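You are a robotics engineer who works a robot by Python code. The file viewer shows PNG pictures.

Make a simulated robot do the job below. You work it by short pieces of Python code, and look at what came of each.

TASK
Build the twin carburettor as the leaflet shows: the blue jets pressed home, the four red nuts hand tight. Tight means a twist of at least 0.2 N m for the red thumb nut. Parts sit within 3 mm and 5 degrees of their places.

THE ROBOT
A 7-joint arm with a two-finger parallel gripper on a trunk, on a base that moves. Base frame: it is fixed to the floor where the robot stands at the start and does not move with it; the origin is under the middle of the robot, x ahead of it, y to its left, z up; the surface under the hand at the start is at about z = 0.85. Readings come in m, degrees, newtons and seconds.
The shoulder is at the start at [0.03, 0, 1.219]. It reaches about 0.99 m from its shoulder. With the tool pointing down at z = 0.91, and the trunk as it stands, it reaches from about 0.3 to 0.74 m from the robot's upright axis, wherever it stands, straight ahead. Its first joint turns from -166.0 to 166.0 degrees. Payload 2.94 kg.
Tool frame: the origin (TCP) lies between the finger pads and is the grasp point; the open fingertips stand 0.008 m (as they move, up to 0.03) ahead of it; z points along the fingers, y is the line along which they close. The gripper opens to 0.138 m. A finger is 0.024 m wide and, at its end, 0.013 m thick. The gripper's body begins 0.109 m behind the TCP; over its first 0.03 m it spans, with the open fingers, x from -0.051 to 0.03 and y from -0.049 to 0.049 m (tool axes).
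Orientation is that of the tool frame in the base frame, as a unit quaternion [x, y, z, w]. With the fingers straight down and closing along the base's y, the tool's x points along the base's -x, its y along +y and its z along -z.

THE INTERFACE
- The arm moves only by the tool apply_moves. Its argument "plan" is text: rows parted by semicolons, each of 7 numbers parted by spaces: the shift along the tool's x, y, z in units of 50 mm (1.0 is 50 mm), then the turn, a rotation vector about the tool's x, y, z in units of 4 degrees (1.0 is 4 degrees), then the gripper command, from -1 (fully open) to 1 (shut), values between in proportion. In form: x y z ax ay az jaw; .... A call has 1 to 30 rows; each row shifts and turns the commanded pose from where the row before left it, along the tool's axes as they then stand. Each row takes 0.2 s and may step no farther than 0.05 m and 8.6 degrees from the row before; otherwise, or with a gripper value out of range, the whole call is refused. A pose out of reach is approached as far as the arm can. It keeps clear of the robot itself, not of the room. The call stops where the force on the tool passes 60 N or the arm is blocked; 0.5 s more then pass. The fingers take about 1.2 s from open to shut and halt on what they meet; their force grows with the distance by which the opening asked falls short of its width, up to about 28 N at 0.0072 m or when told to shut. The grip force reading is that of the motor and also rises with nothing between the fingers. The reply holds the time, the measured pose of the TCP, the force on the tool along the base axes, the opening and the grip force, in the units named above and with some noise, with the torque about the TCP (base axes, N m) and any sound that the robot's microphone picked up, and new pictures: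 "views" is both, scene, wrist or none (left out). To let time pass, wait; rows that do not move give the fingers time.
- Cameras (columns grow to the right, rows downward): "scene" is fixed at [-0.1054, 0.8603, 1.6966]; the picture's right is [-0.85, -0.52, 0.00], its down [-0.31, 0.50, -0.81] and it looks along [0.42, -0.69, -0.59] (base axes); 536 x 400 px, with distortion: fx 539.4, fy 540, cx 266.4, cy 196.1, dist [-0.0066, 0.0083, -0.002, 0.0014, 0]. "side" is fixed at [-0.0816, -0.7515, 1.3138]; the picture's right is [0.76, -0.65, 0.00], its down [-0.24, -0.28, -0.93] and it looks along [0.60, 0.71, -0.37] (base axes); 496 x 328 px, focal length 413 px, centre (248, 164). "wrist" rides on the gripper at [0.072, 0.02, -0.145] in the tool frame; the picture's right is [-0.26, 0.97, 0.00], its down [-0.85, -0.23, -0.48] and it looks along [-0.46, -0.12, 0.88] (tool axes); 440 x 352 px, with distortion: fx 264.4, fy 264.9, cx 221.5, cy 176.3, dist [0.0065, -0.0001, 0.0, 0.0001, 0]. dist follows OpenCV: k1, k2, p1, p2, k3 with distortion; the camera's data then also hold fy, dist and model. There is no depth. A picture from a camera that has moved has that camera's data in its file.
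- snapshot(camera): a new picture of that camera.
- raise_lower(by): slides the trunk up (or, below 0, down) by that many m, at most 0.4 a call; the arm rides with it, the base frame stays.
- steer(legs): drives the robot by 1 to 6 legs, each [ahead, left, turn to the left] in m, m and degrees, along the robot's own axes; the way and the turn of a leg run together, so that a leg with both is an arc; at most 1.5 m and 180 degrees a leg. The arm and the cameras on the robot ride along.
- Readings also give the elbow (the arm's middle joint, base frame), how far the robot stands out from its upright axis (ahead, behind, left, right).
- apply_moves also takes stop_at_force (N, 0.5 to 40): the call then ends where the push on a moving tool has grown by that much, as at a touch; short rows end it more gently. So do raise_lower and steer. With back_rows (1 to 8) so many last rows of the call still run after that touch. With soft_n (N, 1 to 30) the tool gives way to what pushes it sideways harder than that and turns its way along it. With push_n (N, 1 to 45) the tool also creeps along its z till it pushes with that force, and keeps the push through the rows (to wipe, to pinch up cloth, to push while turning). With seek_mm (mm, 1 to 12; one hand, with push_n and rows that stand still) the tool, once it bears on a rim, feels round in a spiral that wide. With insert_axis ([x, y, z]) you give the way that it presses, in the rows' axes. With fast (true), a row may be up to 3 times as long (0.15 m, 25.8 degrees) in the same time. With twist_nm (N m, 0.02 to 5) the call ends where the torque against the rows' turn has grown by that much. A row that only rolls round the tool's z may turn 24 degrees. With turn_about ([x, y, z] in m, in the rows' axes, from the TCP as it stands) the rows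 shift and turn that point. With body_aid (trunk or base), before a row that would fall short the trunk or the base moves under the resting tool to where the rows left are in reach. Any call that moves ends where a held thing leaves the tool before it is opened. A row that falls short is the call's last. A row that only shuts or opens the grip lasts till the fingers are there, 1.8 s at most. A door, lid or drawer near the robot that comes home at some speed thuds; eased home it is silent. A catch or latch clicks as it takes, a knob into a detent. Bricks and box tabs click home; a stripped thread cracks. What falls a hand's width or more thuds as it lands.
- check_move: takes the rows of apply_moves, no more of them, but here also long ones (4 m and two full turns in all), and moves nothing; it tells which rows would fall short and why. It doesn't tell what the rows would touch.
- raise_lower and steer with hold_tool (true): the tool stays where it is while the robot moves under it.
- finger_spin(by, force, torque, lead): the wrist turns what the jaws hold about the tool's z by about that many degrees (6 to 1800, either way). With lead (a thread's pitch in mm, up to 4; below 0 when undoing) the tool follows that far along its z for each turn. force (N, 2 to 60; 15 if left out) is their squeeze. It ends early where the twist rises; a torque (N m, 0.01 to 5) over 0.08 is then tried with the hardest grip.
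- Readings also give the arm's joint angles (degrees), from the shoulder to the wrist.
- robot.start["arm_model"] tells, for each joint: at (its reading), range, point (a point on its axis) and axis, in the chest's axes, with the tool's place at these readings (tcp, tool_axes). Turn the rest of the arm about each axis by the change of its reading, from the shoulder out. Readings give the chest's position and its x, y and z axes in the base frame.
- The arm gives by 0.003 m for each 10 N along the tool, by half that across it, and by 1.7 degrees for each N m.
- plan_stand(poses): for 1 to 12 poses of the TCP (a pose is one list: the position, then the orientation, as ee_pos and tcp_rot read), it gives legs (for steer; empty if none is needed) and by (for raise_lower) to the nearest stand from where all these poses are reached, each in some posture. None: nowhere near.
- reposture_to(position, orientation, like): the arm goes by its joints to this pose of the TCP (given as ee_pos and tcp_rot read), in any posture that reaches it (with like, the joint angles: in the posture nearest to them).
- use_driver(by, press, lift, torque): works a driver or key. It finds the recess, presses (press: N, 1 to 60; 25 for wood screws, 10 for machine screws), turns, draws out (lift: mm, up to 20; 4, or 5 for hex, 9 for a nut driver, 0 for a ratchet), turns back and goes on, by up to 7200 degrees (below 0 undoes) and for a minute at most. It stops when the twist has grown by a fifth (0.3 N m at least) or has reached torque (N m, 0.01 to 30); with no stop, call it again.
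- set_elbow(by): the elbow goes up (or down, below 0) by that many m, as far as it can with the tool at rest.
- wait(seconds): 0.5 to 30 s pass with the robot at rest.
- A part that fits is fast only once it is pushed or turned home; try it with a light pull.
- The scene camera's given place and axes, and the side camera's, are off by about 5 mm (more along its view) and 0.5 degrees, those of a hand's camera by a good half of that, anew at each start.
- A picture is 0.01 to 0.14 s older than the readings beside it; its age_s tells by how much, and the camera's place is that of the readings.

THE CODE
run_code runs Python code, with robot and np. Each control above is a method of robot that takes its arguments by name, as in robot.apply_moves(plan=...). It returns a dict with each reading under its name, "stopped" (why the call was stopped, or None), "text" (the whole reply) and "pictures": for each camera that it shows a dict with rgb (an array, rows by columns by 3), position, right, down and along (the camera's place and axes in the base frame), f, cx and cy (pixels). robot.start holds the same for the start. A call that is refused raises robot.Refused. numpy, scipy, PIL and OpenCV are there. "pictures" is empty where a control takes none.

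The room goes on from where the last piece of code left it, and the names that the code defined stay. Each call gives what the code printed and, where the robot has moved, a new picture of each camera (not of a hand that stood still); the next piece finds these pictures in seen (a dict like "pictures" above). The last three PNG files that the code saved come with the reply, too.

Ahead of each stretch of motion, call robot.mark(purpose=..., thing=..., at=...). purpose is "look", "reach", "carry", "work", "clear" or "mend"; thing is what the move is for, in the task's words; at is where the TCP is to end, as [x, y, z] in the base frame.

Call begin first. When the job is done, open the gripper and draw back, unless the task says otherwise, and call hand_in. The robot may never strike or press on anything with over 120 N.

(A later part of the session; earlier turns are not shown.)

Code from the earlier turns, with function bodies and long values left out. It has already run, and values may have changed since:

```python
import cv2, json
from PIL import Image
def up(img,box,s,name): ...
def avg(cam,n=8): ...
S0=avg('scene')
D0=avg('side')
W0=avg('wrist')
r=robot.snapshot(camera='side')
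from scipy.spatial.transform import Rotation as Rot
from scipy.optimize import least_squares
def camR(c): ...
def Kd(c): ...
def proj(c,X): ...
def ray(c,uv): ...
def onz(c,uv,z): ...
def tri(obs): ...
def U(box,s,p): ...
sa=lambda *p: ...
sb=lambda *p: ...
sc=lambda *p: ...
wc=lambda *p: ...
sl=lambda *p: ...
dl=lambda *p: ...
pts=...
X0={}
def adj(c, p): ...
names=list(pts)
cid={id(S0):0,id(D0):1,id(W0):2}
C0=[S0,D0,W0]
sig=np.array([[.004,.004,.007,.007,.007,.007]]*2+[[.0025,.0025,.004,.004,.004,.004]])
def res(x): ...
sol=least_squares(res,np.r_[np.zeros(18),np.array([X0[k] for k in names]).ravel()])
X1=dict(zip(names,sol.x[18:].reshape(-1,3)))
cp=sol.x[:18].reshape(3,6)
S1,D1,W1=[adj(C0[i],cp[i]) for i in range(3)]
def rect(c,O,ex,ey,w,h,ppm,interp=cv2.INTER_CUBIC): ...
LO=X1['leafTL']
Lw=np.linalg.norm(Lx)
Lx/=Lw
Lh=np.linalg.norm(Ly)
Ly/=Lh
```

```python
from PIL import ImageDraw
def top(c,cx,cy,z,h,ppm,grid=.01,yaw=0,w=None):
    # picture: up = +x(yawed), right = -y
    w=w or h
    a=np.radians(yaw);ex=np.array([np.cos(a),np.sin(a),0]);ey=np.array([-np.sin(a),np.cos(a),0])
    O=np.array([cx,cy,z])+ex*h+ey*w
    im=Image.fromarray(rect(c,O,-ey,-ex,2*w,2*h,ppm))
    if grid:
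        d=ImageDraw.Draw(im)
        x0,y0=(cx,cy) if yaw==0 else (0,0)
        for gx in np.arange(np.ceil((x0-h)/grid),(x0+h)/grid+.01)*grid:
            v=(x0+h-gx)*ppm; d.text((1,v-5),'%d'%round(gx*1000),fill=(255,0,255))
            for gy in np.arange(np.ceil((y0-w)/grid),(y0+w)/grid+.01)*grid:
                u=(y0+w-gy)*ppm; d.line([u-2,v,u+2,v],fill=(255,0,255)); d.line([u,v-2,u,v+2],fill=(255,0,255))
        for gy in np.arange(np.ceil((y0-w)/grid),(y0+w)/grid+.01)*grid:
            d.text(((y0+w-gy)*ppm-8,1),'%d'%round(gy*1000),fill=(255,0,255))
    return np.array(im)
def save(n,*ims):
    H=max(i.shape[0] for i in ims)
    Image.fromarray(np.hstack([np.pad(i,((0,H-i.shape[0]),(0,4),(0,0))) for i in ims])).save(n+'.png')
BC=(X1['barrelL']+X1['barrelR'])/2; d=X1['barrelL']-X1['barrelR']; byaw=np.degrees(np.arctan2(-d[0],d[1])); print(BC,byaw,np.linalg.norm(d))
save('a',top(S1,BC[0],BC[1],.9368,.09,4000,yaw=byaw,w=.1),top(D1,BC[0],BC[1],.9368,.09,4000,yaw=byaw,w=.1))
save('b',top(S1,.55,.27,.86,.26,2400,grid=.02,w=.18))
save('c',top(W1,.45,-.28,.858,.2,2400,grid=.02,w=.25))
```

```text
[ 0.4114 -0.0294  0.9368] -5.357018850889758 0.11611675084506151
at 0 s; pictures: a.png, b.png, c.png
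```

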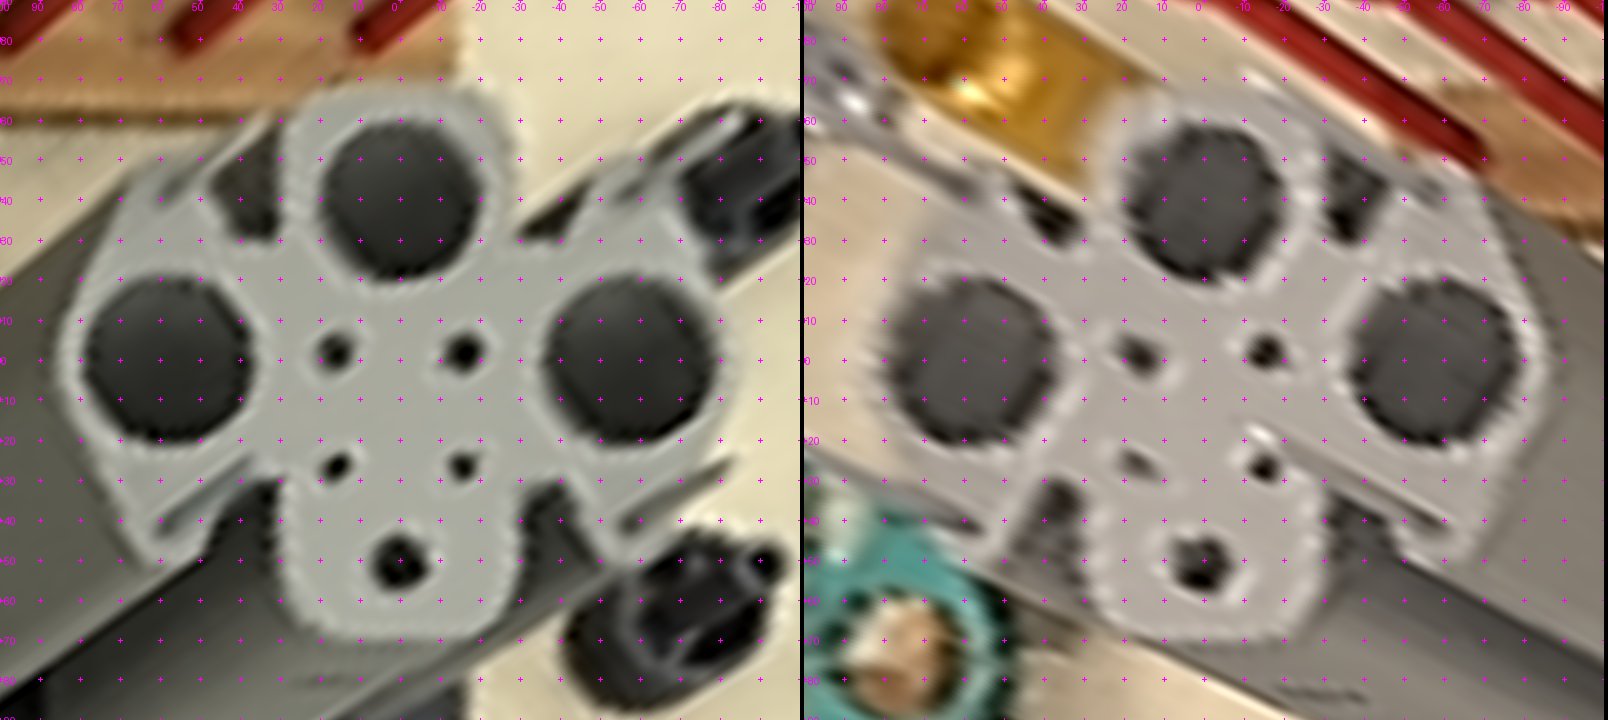

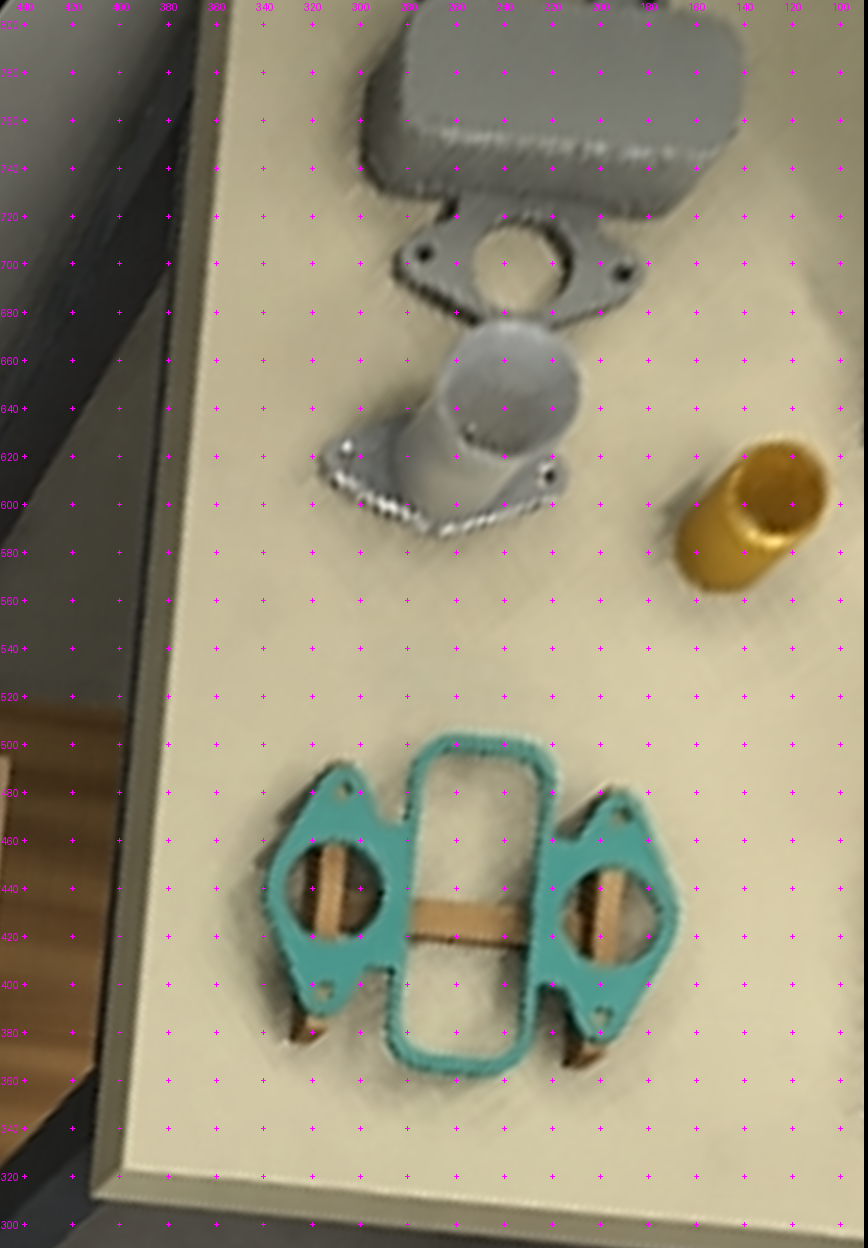

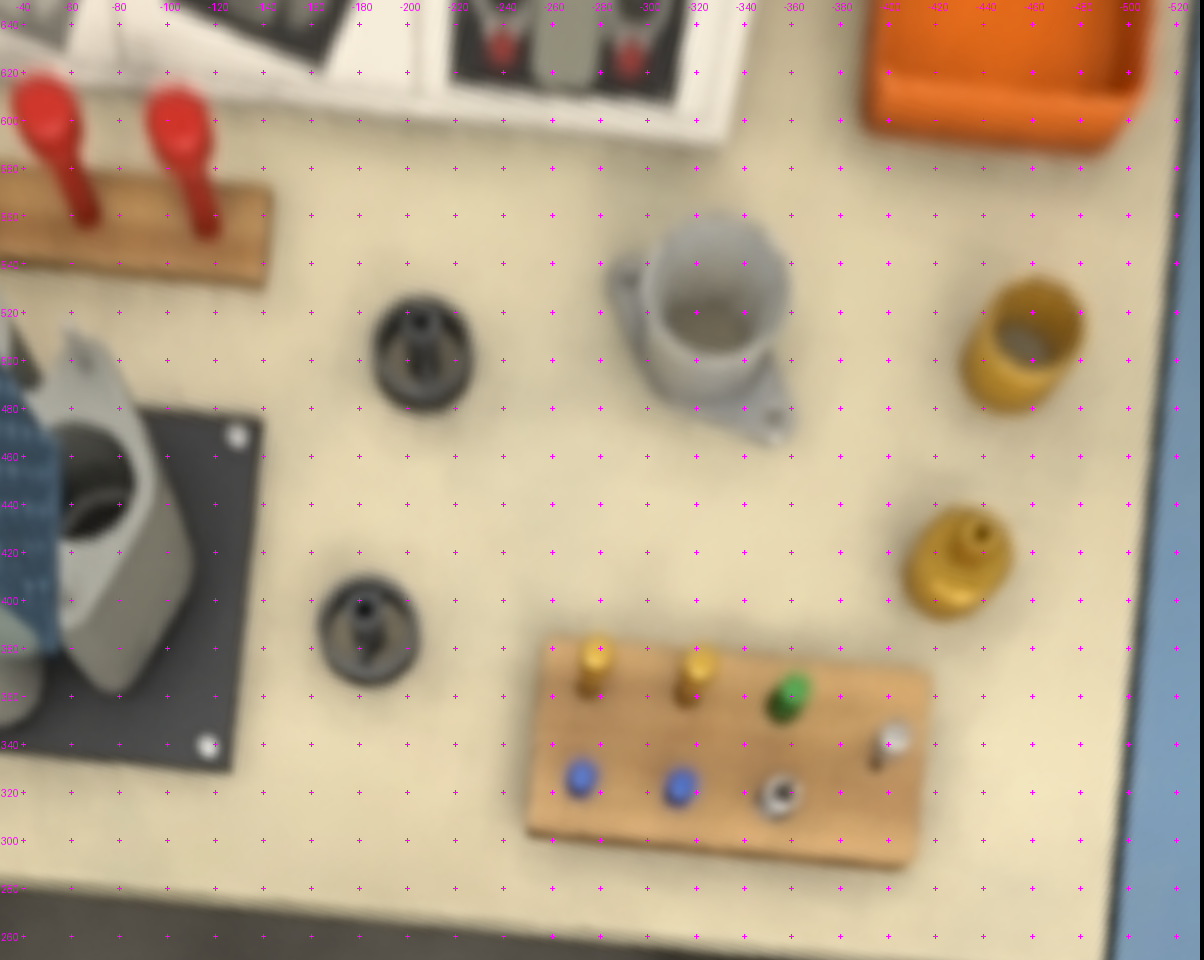

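```python
for i in range(4):
    r=robot.snapshot(camera='wrist');c=r['pictures']['wrist'];print(r.keys() if i==0 else '',c['position'],c['along'],c['right'],c['age_s'])
print(tri([(S1,(165,62)),(D1,(234,13))]))
print('wall',onz(S1,(20,248),.855),onz(S1,(140,176),.855),onz(S1,(193,365),.855))
print('wall-table side',onz(D1,(440,216),.855))
def Rz(a): return Rot.from_euler('z',a,degrees=True).as_matrix()
def RT(yaw): return Rz(yaw)@np.diag([-1.,1,-1])
def q(R): return list(Rot.from_matrix(R).as_quat())
poses=[[.497,-.45,.9]+q(RT(-20)),[.587,.144,.9]+q(RT(0)),[.361,-.024,.97]+q(RT(0)),[.311,-.349,.905]+q(RT(0)),[.361,-.024,1.05]+q(RT(0))]
print(robot.plan_stand(poses=poses)['text'])
print(robot.plan_stand(poses=[[.757,.225,.895]+q(RT(-95)),[.757,.225,1.0]+q(RT(-95)),[.411,-.03,.98]+q(RT(-5))])['text'])
up(S0['rgb'],(340,0,536,400),3,'a.png');up(D0['rgb'],(0,0,260,328),3,'b.png')
```

```text
dict_keys(['stopped', 'text', 'taken', 'pictures']) [ 0.1682 -0.2274  1.3847] [ 0.4589 -0.1237 -0.8799] [0.2615 0.9652 0.0007] 0.027
 [ 0.1682 -0.2274  1.3847] [ 0.4589 -0.1237 -0.8799] [0.2615 0.9652 0.0007] 0.027
 [ 0.1682 -0.2274  1.3847] [ 0.4589 -0.1237 -0.8799] [0.2615 0.9652 0.0007] 0.027
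 [ 0.1682 -0.2274  1.3847] [ 0.4589 -0.1237 -0.8799] [0.2615 0.9652 0.0007] 0.027
(array([0.5906, 0.0872, 1.284 ]), [array([-0.1, -0.6]), array([-0.2,  0.5])])
wall [0.8708 0.3464 0.855 ] [ 0.8357 -0.0305  0.855 ] [0.3256 0.3948 0.855 ]
wall-table side [ 0.8003 -0.3981  0.855 ]
legs: [[0.075, -0.15, 0.0]]
by: 0.0
legs: [[0.15, 0.075, 0.0]]
by: -0.1
at 0 s; pictures: scene, wrist, side, a.png, b.png
```

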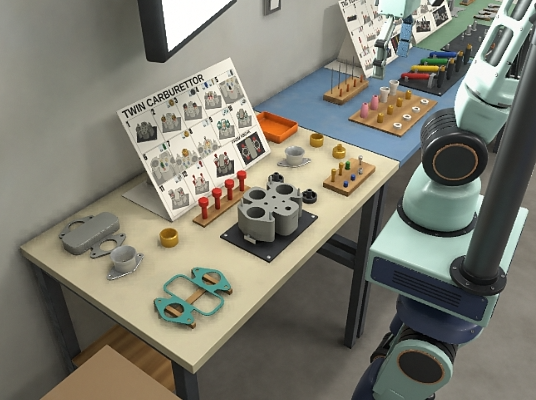

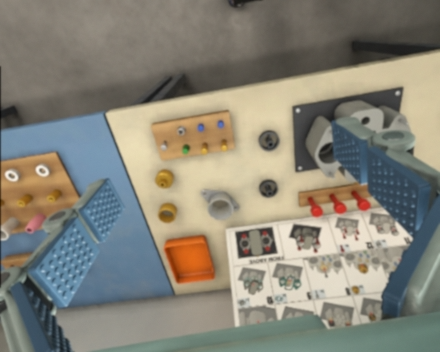

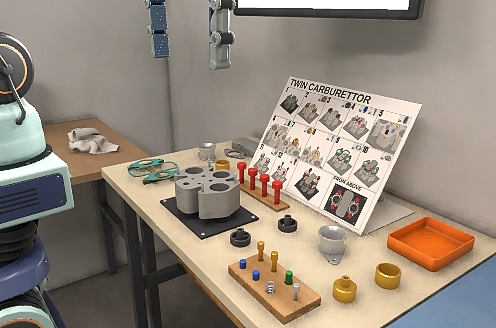

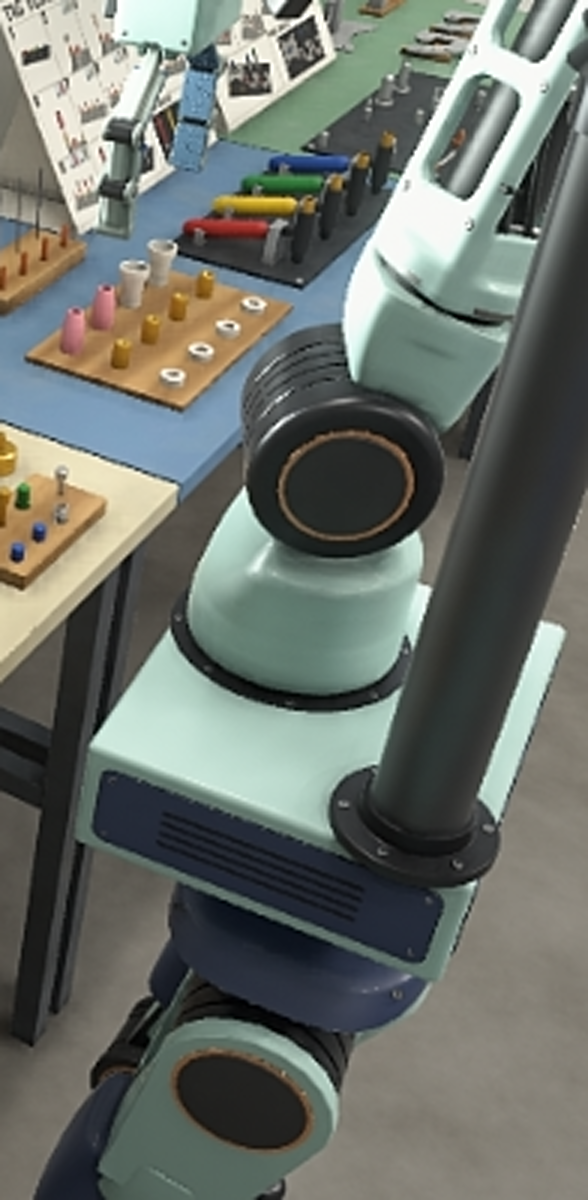

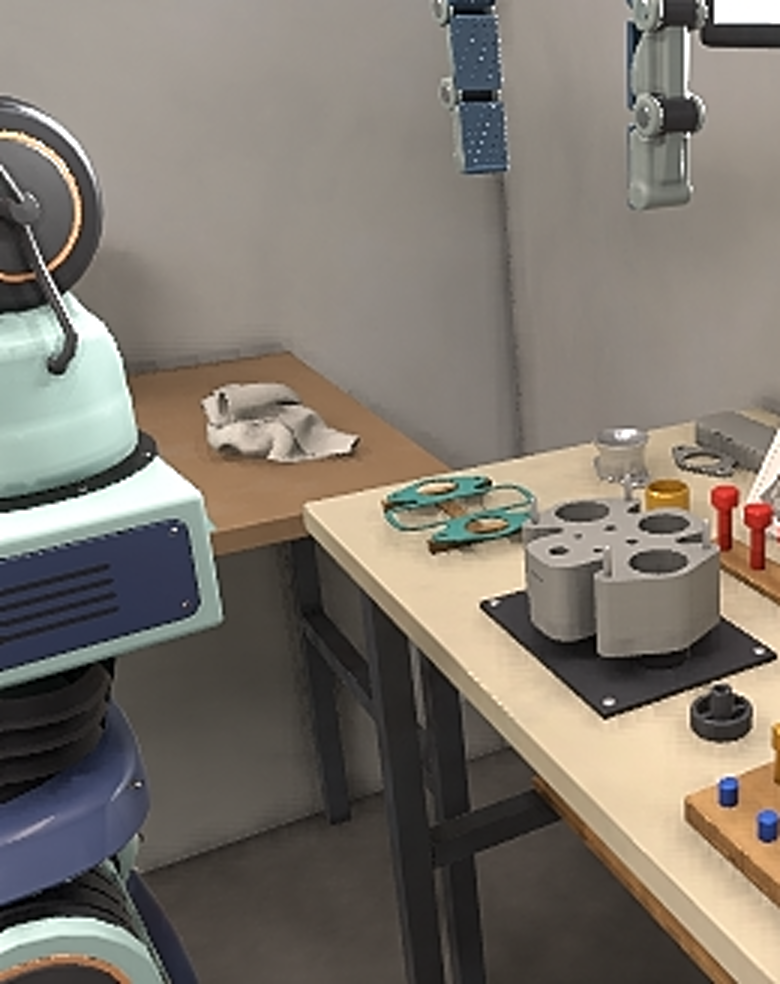

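```python
up(S0['rgb'],(120,0,300,80),7,'a.png');up(D0['rgb'],(215,0,440,40),6,'b.png')
for uv in [(422,19),(234,15)]:
    print(onz(D1,uv,1.284))
for uv in [(165,62),(147,60),(237,0)]:
    print(onz(S1,uv,1.284))
def rows_from(poses,p0,R0):
    out=[]
    for p,R,j in poses:
        d=R0.T@(p-p0)/.05; a=np.degrees(Rot.from_matrix(R0.T@R).as_rotvec())/4
        out.append(' '.join('%.5f'%v for v in [*d,*a,j])); p0,R0=p,R
    return '; '.join(out)
p0=np.array(robot.start['ee_pos']);R0=Rot.from_quat(robot.start['tcp_rot']).as_matrix()
for tgt,yaw in [((.497,-.45,.9),-5),((.497,-.45,.9),-40),((.587,.144,.9),0),((.361,-.024,.97),-5),((.311,-.349,.905),-5),((.757,.225,.895),-95),((.617,.263,.9),-5)]:
    t=np.array(tgt)
    print(tgt,yaw,robot.check_move(plan=rows_from([(t+[0,0,.1],RT(yaw),0),(t,RT(yaw),0)],p0,R0))['text'])
```

```text
[ 0.6308 -0.3747  1.284 ]
[ 0.5165 -0.0061  1.284 ]
[0.5883 0.0896 1.284 ]
[0.6254 0.1006 1.284 ]
[ 0.6968 -0.3317  1.284 ]
(0.497, -0.45, 0.9) -5 every row is in reach
(0.497, -0.45, 0.9) -40 every row is in reach
(0.587, 0.144, 0.9) 0 every row is in reach
(0.361, -0.024, 0.97) -5 every row is in reach
(0.311, -0.349, 0.905) -5 every row is in reach
(0.757, 0.225, 0.895) -95 would fall short: row 1, 2 (row 1: the arm is stretched; short by 0.062 m and 7.0 degrees; no clear posture reaches the last pose from here; it does with the base 0.2 m ahead and 0.0 to the left; it does with the tool turned by [19.0, -23.0, 0.0] degrees about the base axes; with body_aid the robot looks for a place from which the rows are in reach)
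(0.617, 0.263, 0.9) -5 every row is in reach
at 0 s; pictures: scene, wrist, side, a.png, b.png
```

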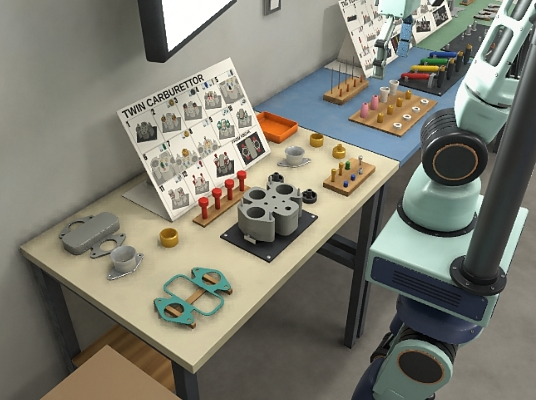

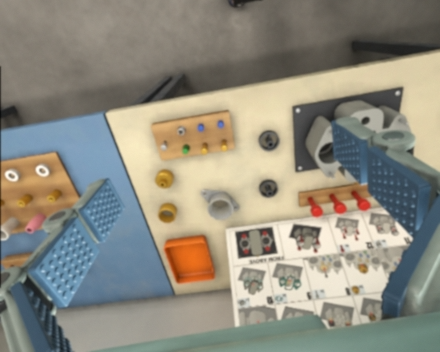

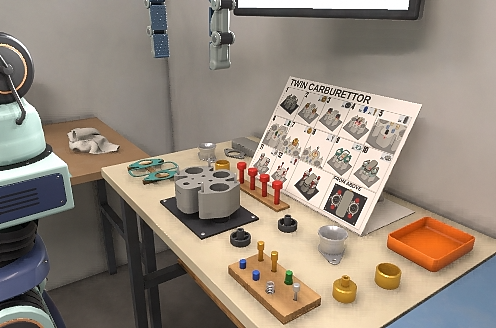

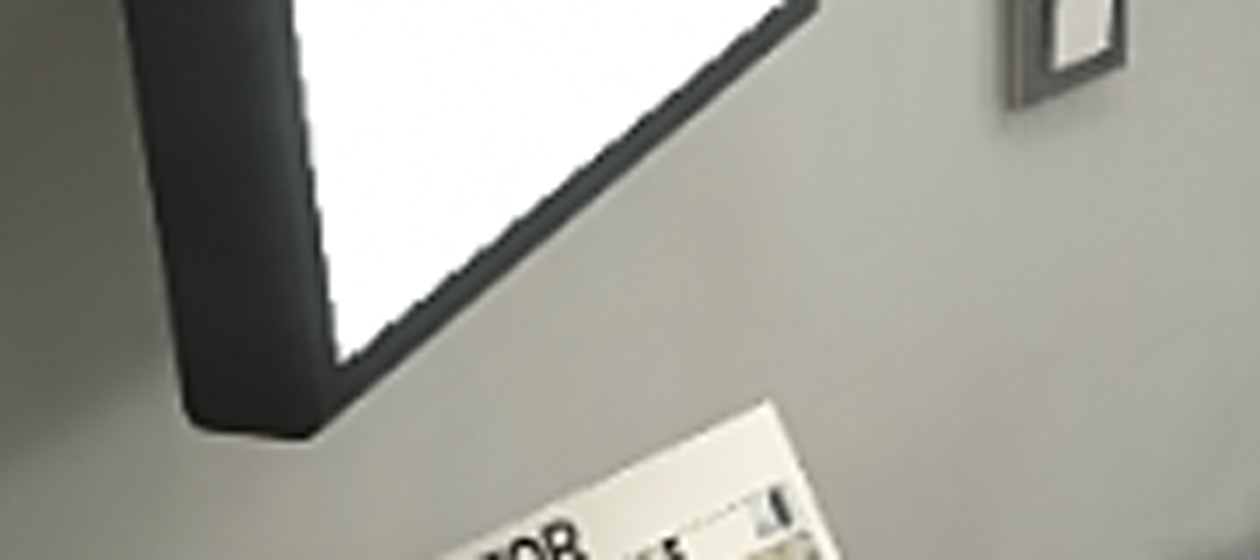

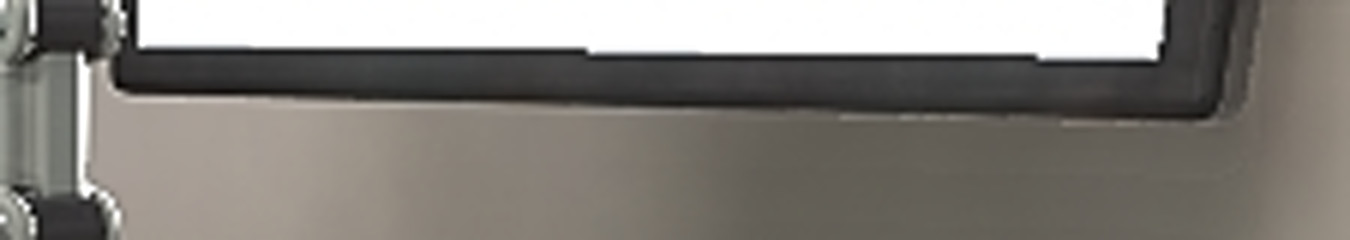

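```python
def crop(c,X,half,s,marks=(),lines=()):
    u=proj(c,X) if len(X)==3 else np.array(X,float)
    x0,y0=int(round(u[0]))-half,int(round(u[1]))-half
    M=np.array([[s,0,(-x0+.5)*s-.5],[0,s,(-y0+.5)*s-.5]])
    im=Image.fromarray(cv2.warpAffine(c['rgb'],M,(2*half*s,2*half*s),flags=cv2.INTER_CUBIC));d=ImageDraw.Draw(im)
    f=lambda P:(proj(c,P)-[x0,y0]+.5)*s-.5
    for m in marks:
        a,b=f(m);d.line([a-4,b,a+4,b],fill=(255,0,255));d.line([a,b-4,a,b+4],fill=(255,0,255))
    for L in lines:
        for a,b in f(np.array(L)): d.ellipse([a-1,b-1,a+1,b+1],fill=(255,0,255))
    d.text((2,2),'%d,%d x%d'%(x0,y0,s),fill=(255,255,0))
    return np.array(im)
tips=[p0+R0@np.array([a,b,.008]) for a in(-.012,.012) for b in(-.082,-.069,.069,.082)]
save('a',crop(S1,p0,45,8,tips),crop(D1,p0,50,7,tips))
save('b',crop(W1,(220,176),220,3,tips))
```

```text
at 0 s; pictures: a.png, b.png
```

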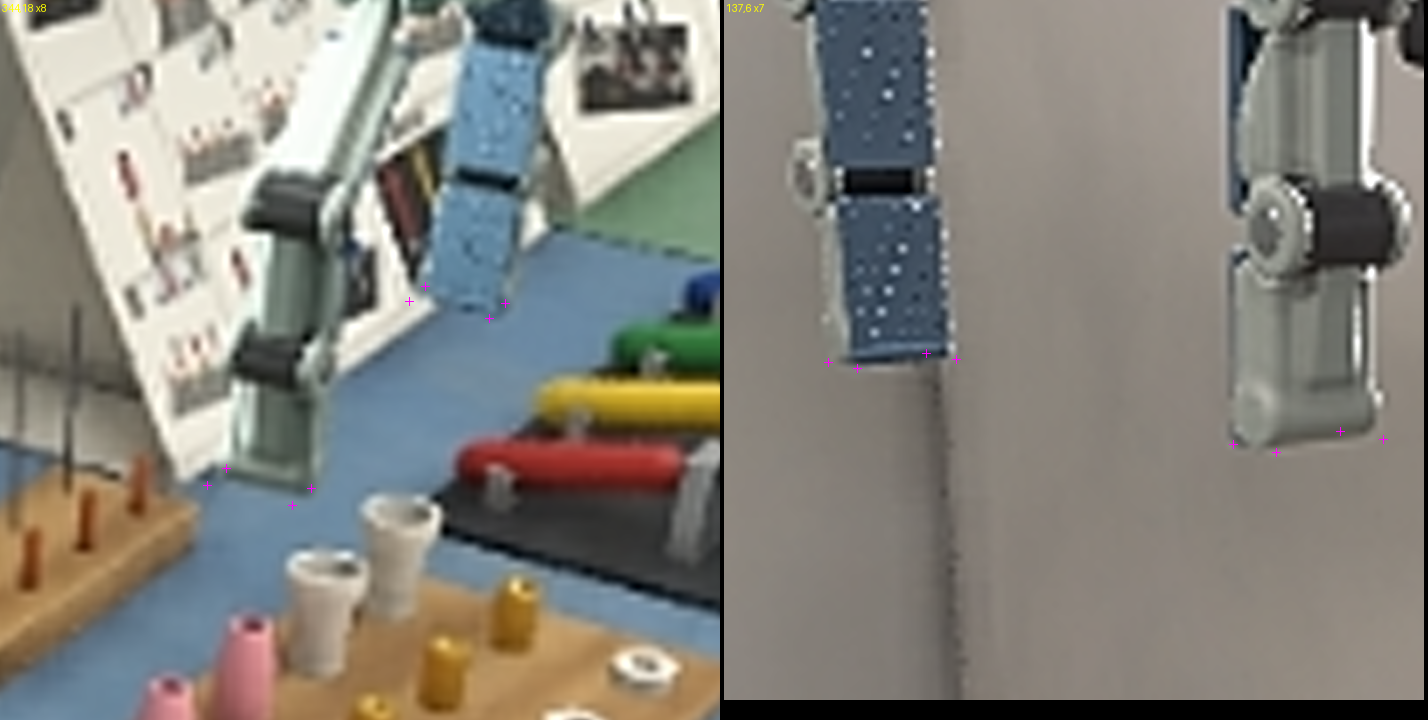

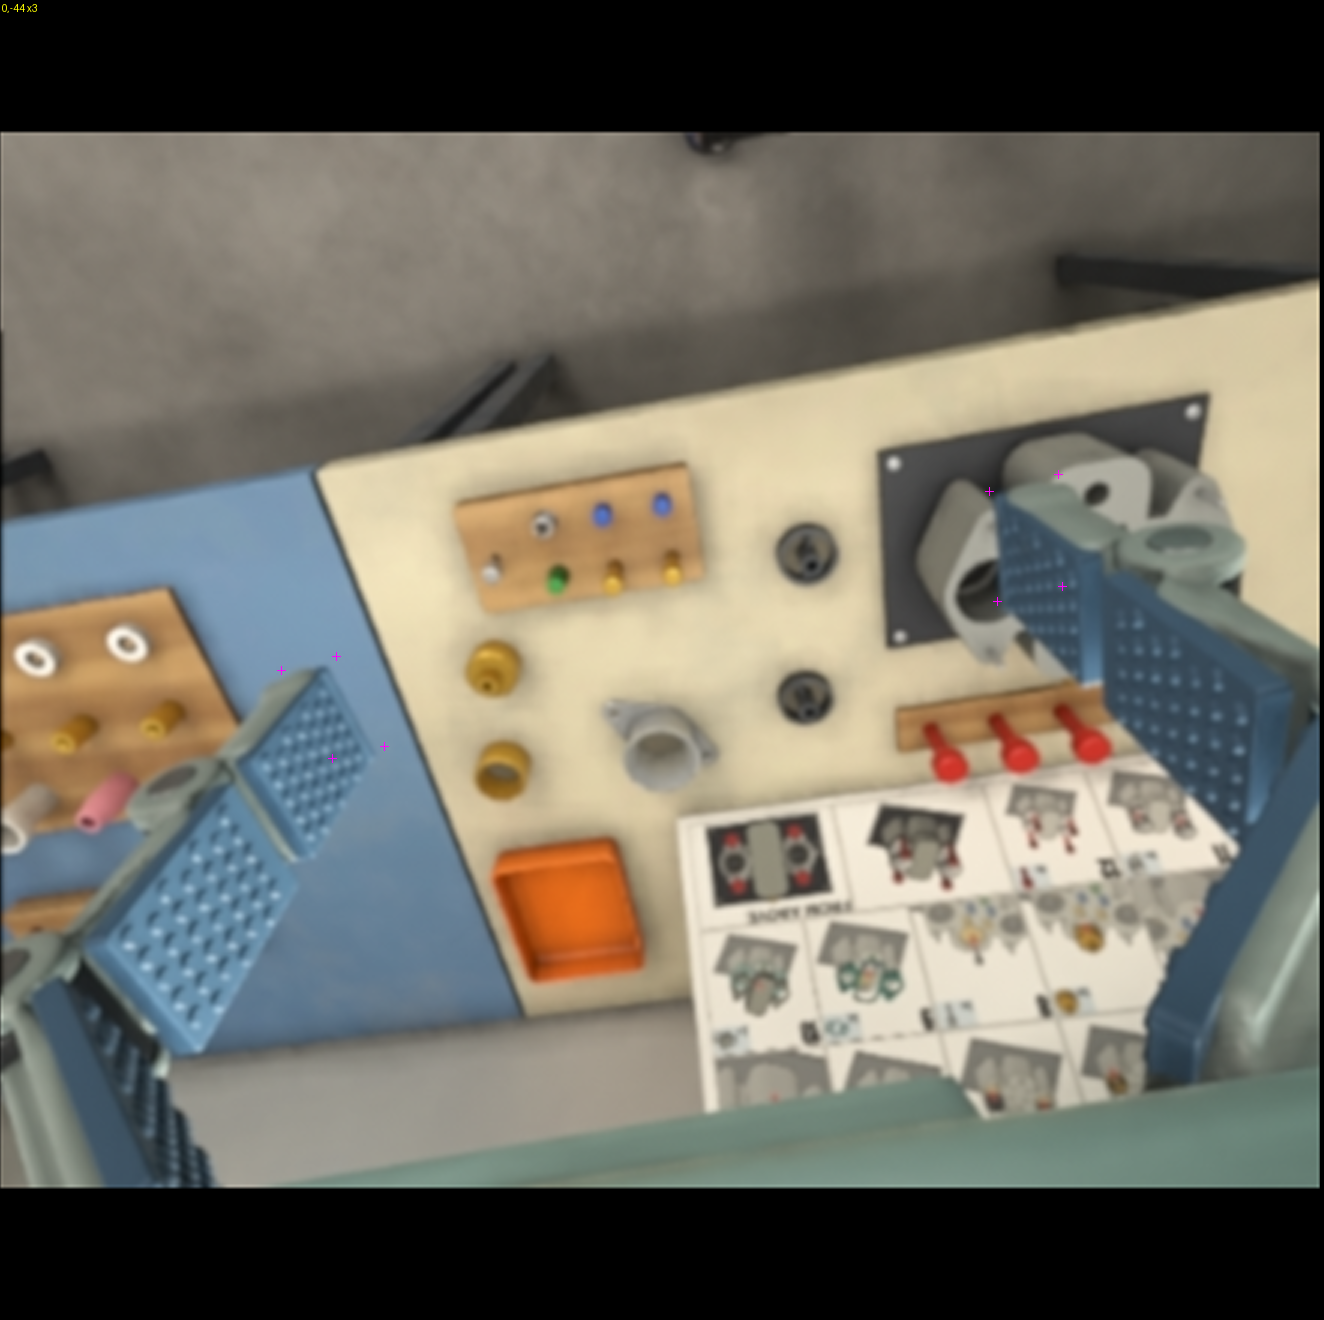

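```python
import time
class St: pass
st=St(); st.r=robot.start; st.jaw=.138; st.log=[]
def pose(r=None):
    r=r or st.r
    return np.array(r['ee_pos'],float),Rot.from_quat(r['tcp_rot']).as_matrix()
def yawof(R): return np.degrees(np.arctan2(-R[1,0],-R[0,0]))
def jawc(o): return float(np.clip(1-2*o/.138,-1,1))
def brief(r):
    p,R=pose(r)
    tl=np.degrees([R[0,2],R[1,2]])
    print('t%.1f p'%r['time_s'],p,'yaw %.2f'%yawof(R),'lean',np.round(tl,2),'F',r['force'],'T',r['torque'],'open',r['opening'],'ff',r['finger_force'],'| stopped:',r['stopped'])
    known=('time_s','ee_pos','tcp_rot','force:','torque:','opening','finger_force','joint angles','elbow','trunk travel','robot x','stands out','chest')
    for l in r['text'].split('\n'):
        if not l.startswith(known): print('   >',l)
def do(r,show=True):
    st.r=r; st.log.append({k:v for k,v in r.items() if k!='pictures'})
    if show: brief(r)
    return r
def curve(P,blend):
    P=[np.array(p,float) for p in P]; out=[P[0]]
    for i in range(1,len(P)-1):
        a,b,c=P[i-1],P[i],P[i+1]
        la,lc=np.linalg.norm(b-a),np.linalg.norm(c-b)
        bl=blend[i-1] if np.ndim(blend) else blend
        ra=min(bl,la*(.999 if i==1 else .5)*(.7 if i==1 else 1)); rc=min(bl,lc*(.7 if i==len(P)-2 else .5))
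        A=b+(a-b)/la*ra; C=b+(c-b)/lc*rc
        out+=[(1-t)**2*A+2*t*(1-t)*b+t*t*C for t in np.linspace(0,1,25)]
    out.append(P[-1]); out=np.array(out)
    s=np.r_[0,np.cumsum(np.linalg.norm(np.diff(out,axis=0),axis=1))]
    return out,s
def ss(x): x=np.clip(x,0,1); return x*x*(3-2*x)
def plan_path(wps,R1=None,o=None,v=.2,blend=.05,ow=(0,.8),rw=(0,1),tmin=.4,start=None):
    p0,R0=start or pose()
    if R1 is None: R1=R0
    elif np.ndim(R1)==0: R1=RT(R1)
    C,s=curve([p0]+list(wps),blend); L=s[-1]
    rv=Rot.from_matrix(R0.T@R1).as_rotvec()
    o0=st.jaw; o1=o0 if o is None else o
    n=max(int(np.ceil(tmin/.2)),int(np.ceil(np.sqrt(L/.012))),1)
    while True:
        ramp=min(4,n/2)
        tt=np.arange(n)+.5
        w=np.minimum(1,np.minimum(tt,n-tt)/ramp); f=np.cumsum(w)/w.sum()
        g=ss((f-rw[0])/(rw[1]-rw[0])) if rw!=(0,1) else f
        if L*np.diff(np.r_[0,f]).max()<=min(v*.2,.048) and np.degrees(np.linalg.norm(rv))*np.diff(np.r_[0,g]).max()<=8.3: break
        n+=1
    poses=[]
    for fi,gi in zip(f,g):
        p=np.array([np.interp(fi*L,s,C[:,k]) for k in range(3)])
        oo=o0+(o1-o0)*np.clip((fi-ow[0])/(ow[1]-ow[0]),0,1)
        poses.append((p,R0@Rot.from_rotvec(rv*gi).as_matrix(),oo))
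    # no finger steps under 3.5 mm
    last=o0;res_=[]
    for p,R,oo in poses:
        if abs(oo-last)<.0035 and oo!=o1: oo=last
        elif abs(o1-oo)<.0035: oo=o1
        last=oo;res_.append((p,R,jawc(oo)))
    return res_,p0,R0,o1
def go(wps,R1=None,o=None,v=.2,blend=.05,ow=(0,.8),rw=(0,1),tmin=.4,show=True,**kw):
    poses,p0,R0,o1=plan_path(wps,R1,o,v,blend,ow,rw,tmin)
    assert len(poses)<=30,len(poses)
    r=robot.apply_moves(plan=rows_from(poses,p0,R0),**kw); st.jaw=o1
    return do(r,show)
def grip(o,**kw):
    r=robot.apply_moves(plan='0 0 0 0 0 0 %.4f'%jawc(o),**kw); st.jaw=o
    return do(r)
V={}
def look(name,n=10,fixed=True):
    w=avg('wrist',n); w['p'],w['R']=pose(); w['open']=st.r['opening']
    V[name]={'w':w}
    if fixed: V[name]['s']=avg('scene',3);V[name]['d']=avg('side',3)
    return V[name]
W0['p'],W0['R']=pose(robot.start);V['start']={'w':W0,'s':S0,'d':D0}
def cw(n): return adj(V[n]['w'],cp[2])
def cs(n): return adj(V[n]['s'],cp[0])
def cd(n): return adj(V[n]['d'],cp[1])
tg=np.array([.497,-.45,.965])
robot.mark(purpose='reach',thing='brass venturi (right)',at=[.497,-.45,.902])
r=go([[.46,-.42,1.05],tg],-25,.062,blend=.12)
print(r['text'])
look('v1');c=cw('v1')
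save('a',crop(c,(220,176),220,3,[X1[k] for k in names]))
```

```text
t3.6 p [ 0.4965 -0.4497  0.965 ] yaw -24.60 lean [-0.09  0.14] F [0.9, -0.4, -0.5] T [-0.01, -0.03, 0.02] open 0.0616 ff 0.1 | stopped: None
   > joints allow a turn about the tool's z of: [220.0, -170.0]
time_s: 3.6
ee_pos: [0.4965, -0.4497, 0.965]
tcp_rot: [0.213, 0.977, 0.001, -0.001]
force: [0.9, -0.4, -0.5]
torque: [-0.01, -0.03, 0.02]
opening: 0.0616
finger_force: 0.1
joint angles: [22.9, 66.9, -46.5, 59.9, 45.2, 69.6, -40.2]
elbow: [0.3349, -0.1549, 1.3391]
joints allow a turn about the tool's z of: [220.0, -170.0]
trunk travel left (down, up): [-0.439, 0.015]
robot x, y, heading: [-0.0048, -0.0008, -0.0]
stands out: [0.551, 0.283, 0.283, 0.505]
chest position: [-0.0006, 0.0003, 1.2188]
chest axes: [[1.0, 0.0, 0.0001], [0.0, 1.0, -0.0001], [-0.0001, 0.0001, 1.0]]
at 4 s; pictures: scene, wrist, side, a.png
```

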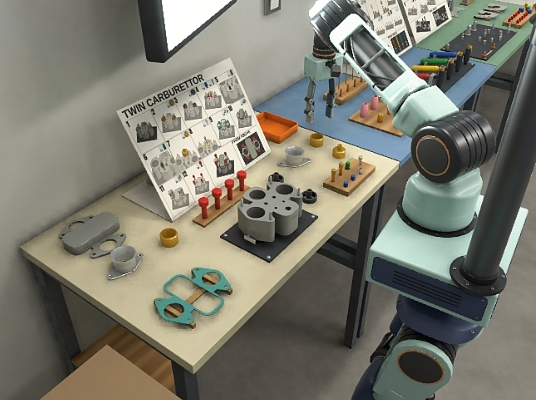

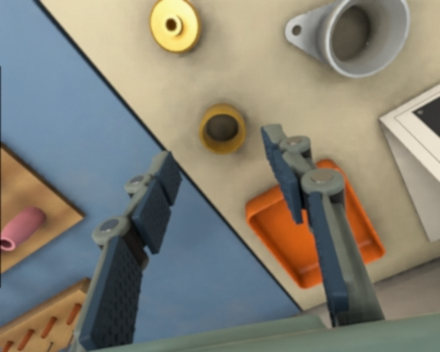

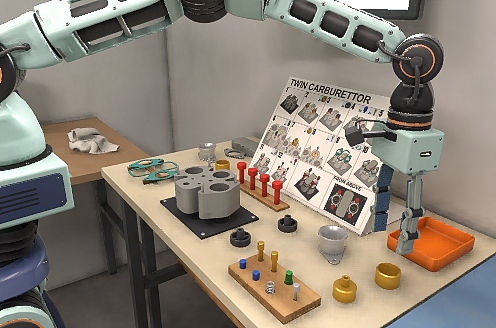

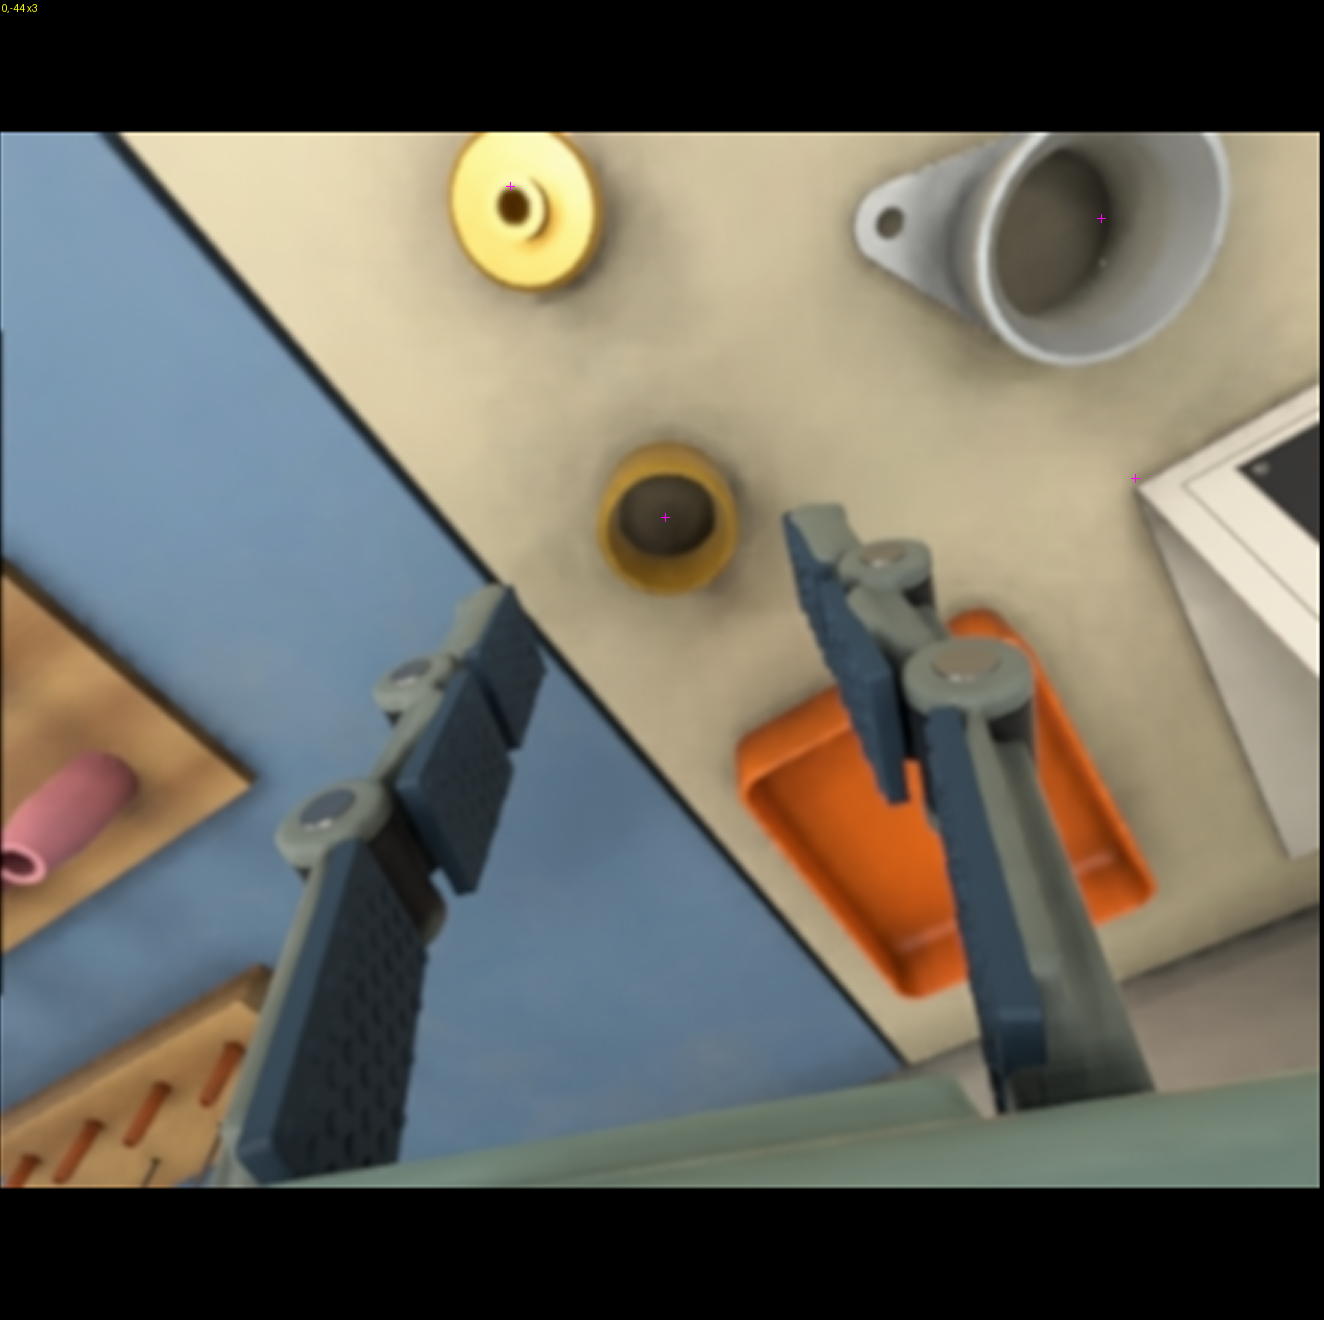

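```python
from scipy.ndimage import map_coordinates, gaussian_filter1d
def chan(c,w):
    return c['rgb'].astype(np.float32)@np.array(w,np.float32)
GR=(.3,.5,.2)
def circ(c,X,r,span=.002,sign=1,w=GR,arcs=((0,360),),fixr=False,it=3,step=6,verbose=False):
    # sign=+1: brighter outside; 0: either
    I=chan(c,w); X=np.array(X,float)
    ang=np.radians(np.concatenate([np.arange(a,b,step) for a,b in arcs]))
    for k in range(it):
        rr=r+np.linspace(-span,span,61)
        D=np.stack([np.cos(ang),np.sin(ang),0*ang],-1)
        uv=proj(c,X+D[:,None]*rr[None,:,None])
        ok=((uv[...,0]>0)&(uv[...,0]<I.shape[1]-1)&(uv[...,1]>0)&(uv[...,1]<I.shape[0]-1)).all(1)
        pr=map_coordinates(I,[uv[...,1],uv[...,0]],order=3,mode='nearest')
        g=gaussian_filter1d(pr,3,axis=1,order=1,mode='nearest'); g=g*sign if sign else abs(g)
        i=g.argmax(1); gm=g.max(1); ok&=(i>2)&(i<58)&(gm>.25*np.median(gm))
        E=(X+D*rr[i][:,None])[ok]
        f=lambda x:(np.hypot(E[:,0]-x[0],E[:,1]-x[1])-(r if fixr else x[2]))/.0002
        s=least_squares(f,[X[0],X[1],r],loss='soft_l1')
        X[:2]=s.x[:2]; r=r if fixr else s.x[2]
    if verbose: print('circ',X,'d %.2f'%(r*2000),'n',len(E),'rms %.2f'%(np.std(s.fun)*.2))
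    return X,r,E
# nominal hand-camera mount from the start picture
Rs0=np.array(robot.start['arm_model']['tool_axes']).T
MR=None
def mount(ws):
    Ms=[w['R'].T@camR(w).T for w in ws]; ts=[w['R'].T@(w['position']-w['p']) for w in ws]
    return Rot.from_matrix(Ms).mean().as_matrix(),np.array(ts)
print(mount([V['start']['w'],V['v1']['w']]))
OBS={}  # (landmark, view, cam) -> (uv, sigma)
for k,o in pts.items():
    for c,uv in o: OBS[(k,'start','sdw'[cid[id(c)]])]=(np.array(uv),.4)
c=cw('v1');ims=[]
f3=lambda *p:U((0,-44),3,p)
for k,uv,r_,z,sg,w,sp in [('float',f3(513,205),.003,.891,1,GR,.002),('trumpR',f3(1103,225),.029,.892,-1,(0,0,1),.003),('ventR',f3(668,529),.02,.88,1,(0,0,1),.002),('trumpRh1',f3(889,222),.0037,.858,1,GR,.002)]:
    X,r_,E=circ(c,onz(c,uv,z),r_,sp,sg,w,verbose=True,arcs=((-110,110),) if k=='ventR' else ((0,360),))
    OBS[(k,'v1','w')]=(proj(c,X),.25); ims.append(crop(c,X,48,4,[X],[E]))
save('a',*ims)
save('b',crop(c,X1['leafBR'],25,8),crop(W1,X1['leafBR'],25,8),crop(W1,X1['trumpR'],25,8),crop(D1,X1['trumpR'],25,8))
p,R=pose()
tips=[p+R@np.array([a,b,.027]) for a in(-.012,.012) for b in(-.0308,.0308)]
save('c',crop(cs('v1'),p,30,8,tips),crop(cd('v1'),p,30,8,tips),crop(c,p+[0,0,-.027],80,4,tips))
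```

```text
(array([[-0.2617, -0.8496, -0.458 ],
       [ 0.9651, -0.2298, -0.1252],
       [ 0.0011, -0.4748,  0.8801]]), array([[ 0.0719,  0.0199, -0.1444],
       [ 0.0714,  0.0203, -0.1457]]))
circ [ 0.4129 -0.4265  0.891 ] d 7.57 n 60 rms 0.05
circ [ 0.5082 -0.3226  0.892 ] d 58.39 n 43 rms 0.07
circ [ 0.5012 -0.4523  0.88  ] d 42.33 n 37 rms 0.65
circ [ 0.4784 -0.3532  0.858 ] d 7.47 n 60 rms 0.10
at 4 s; pictures: a.png, b.png, c.png
```

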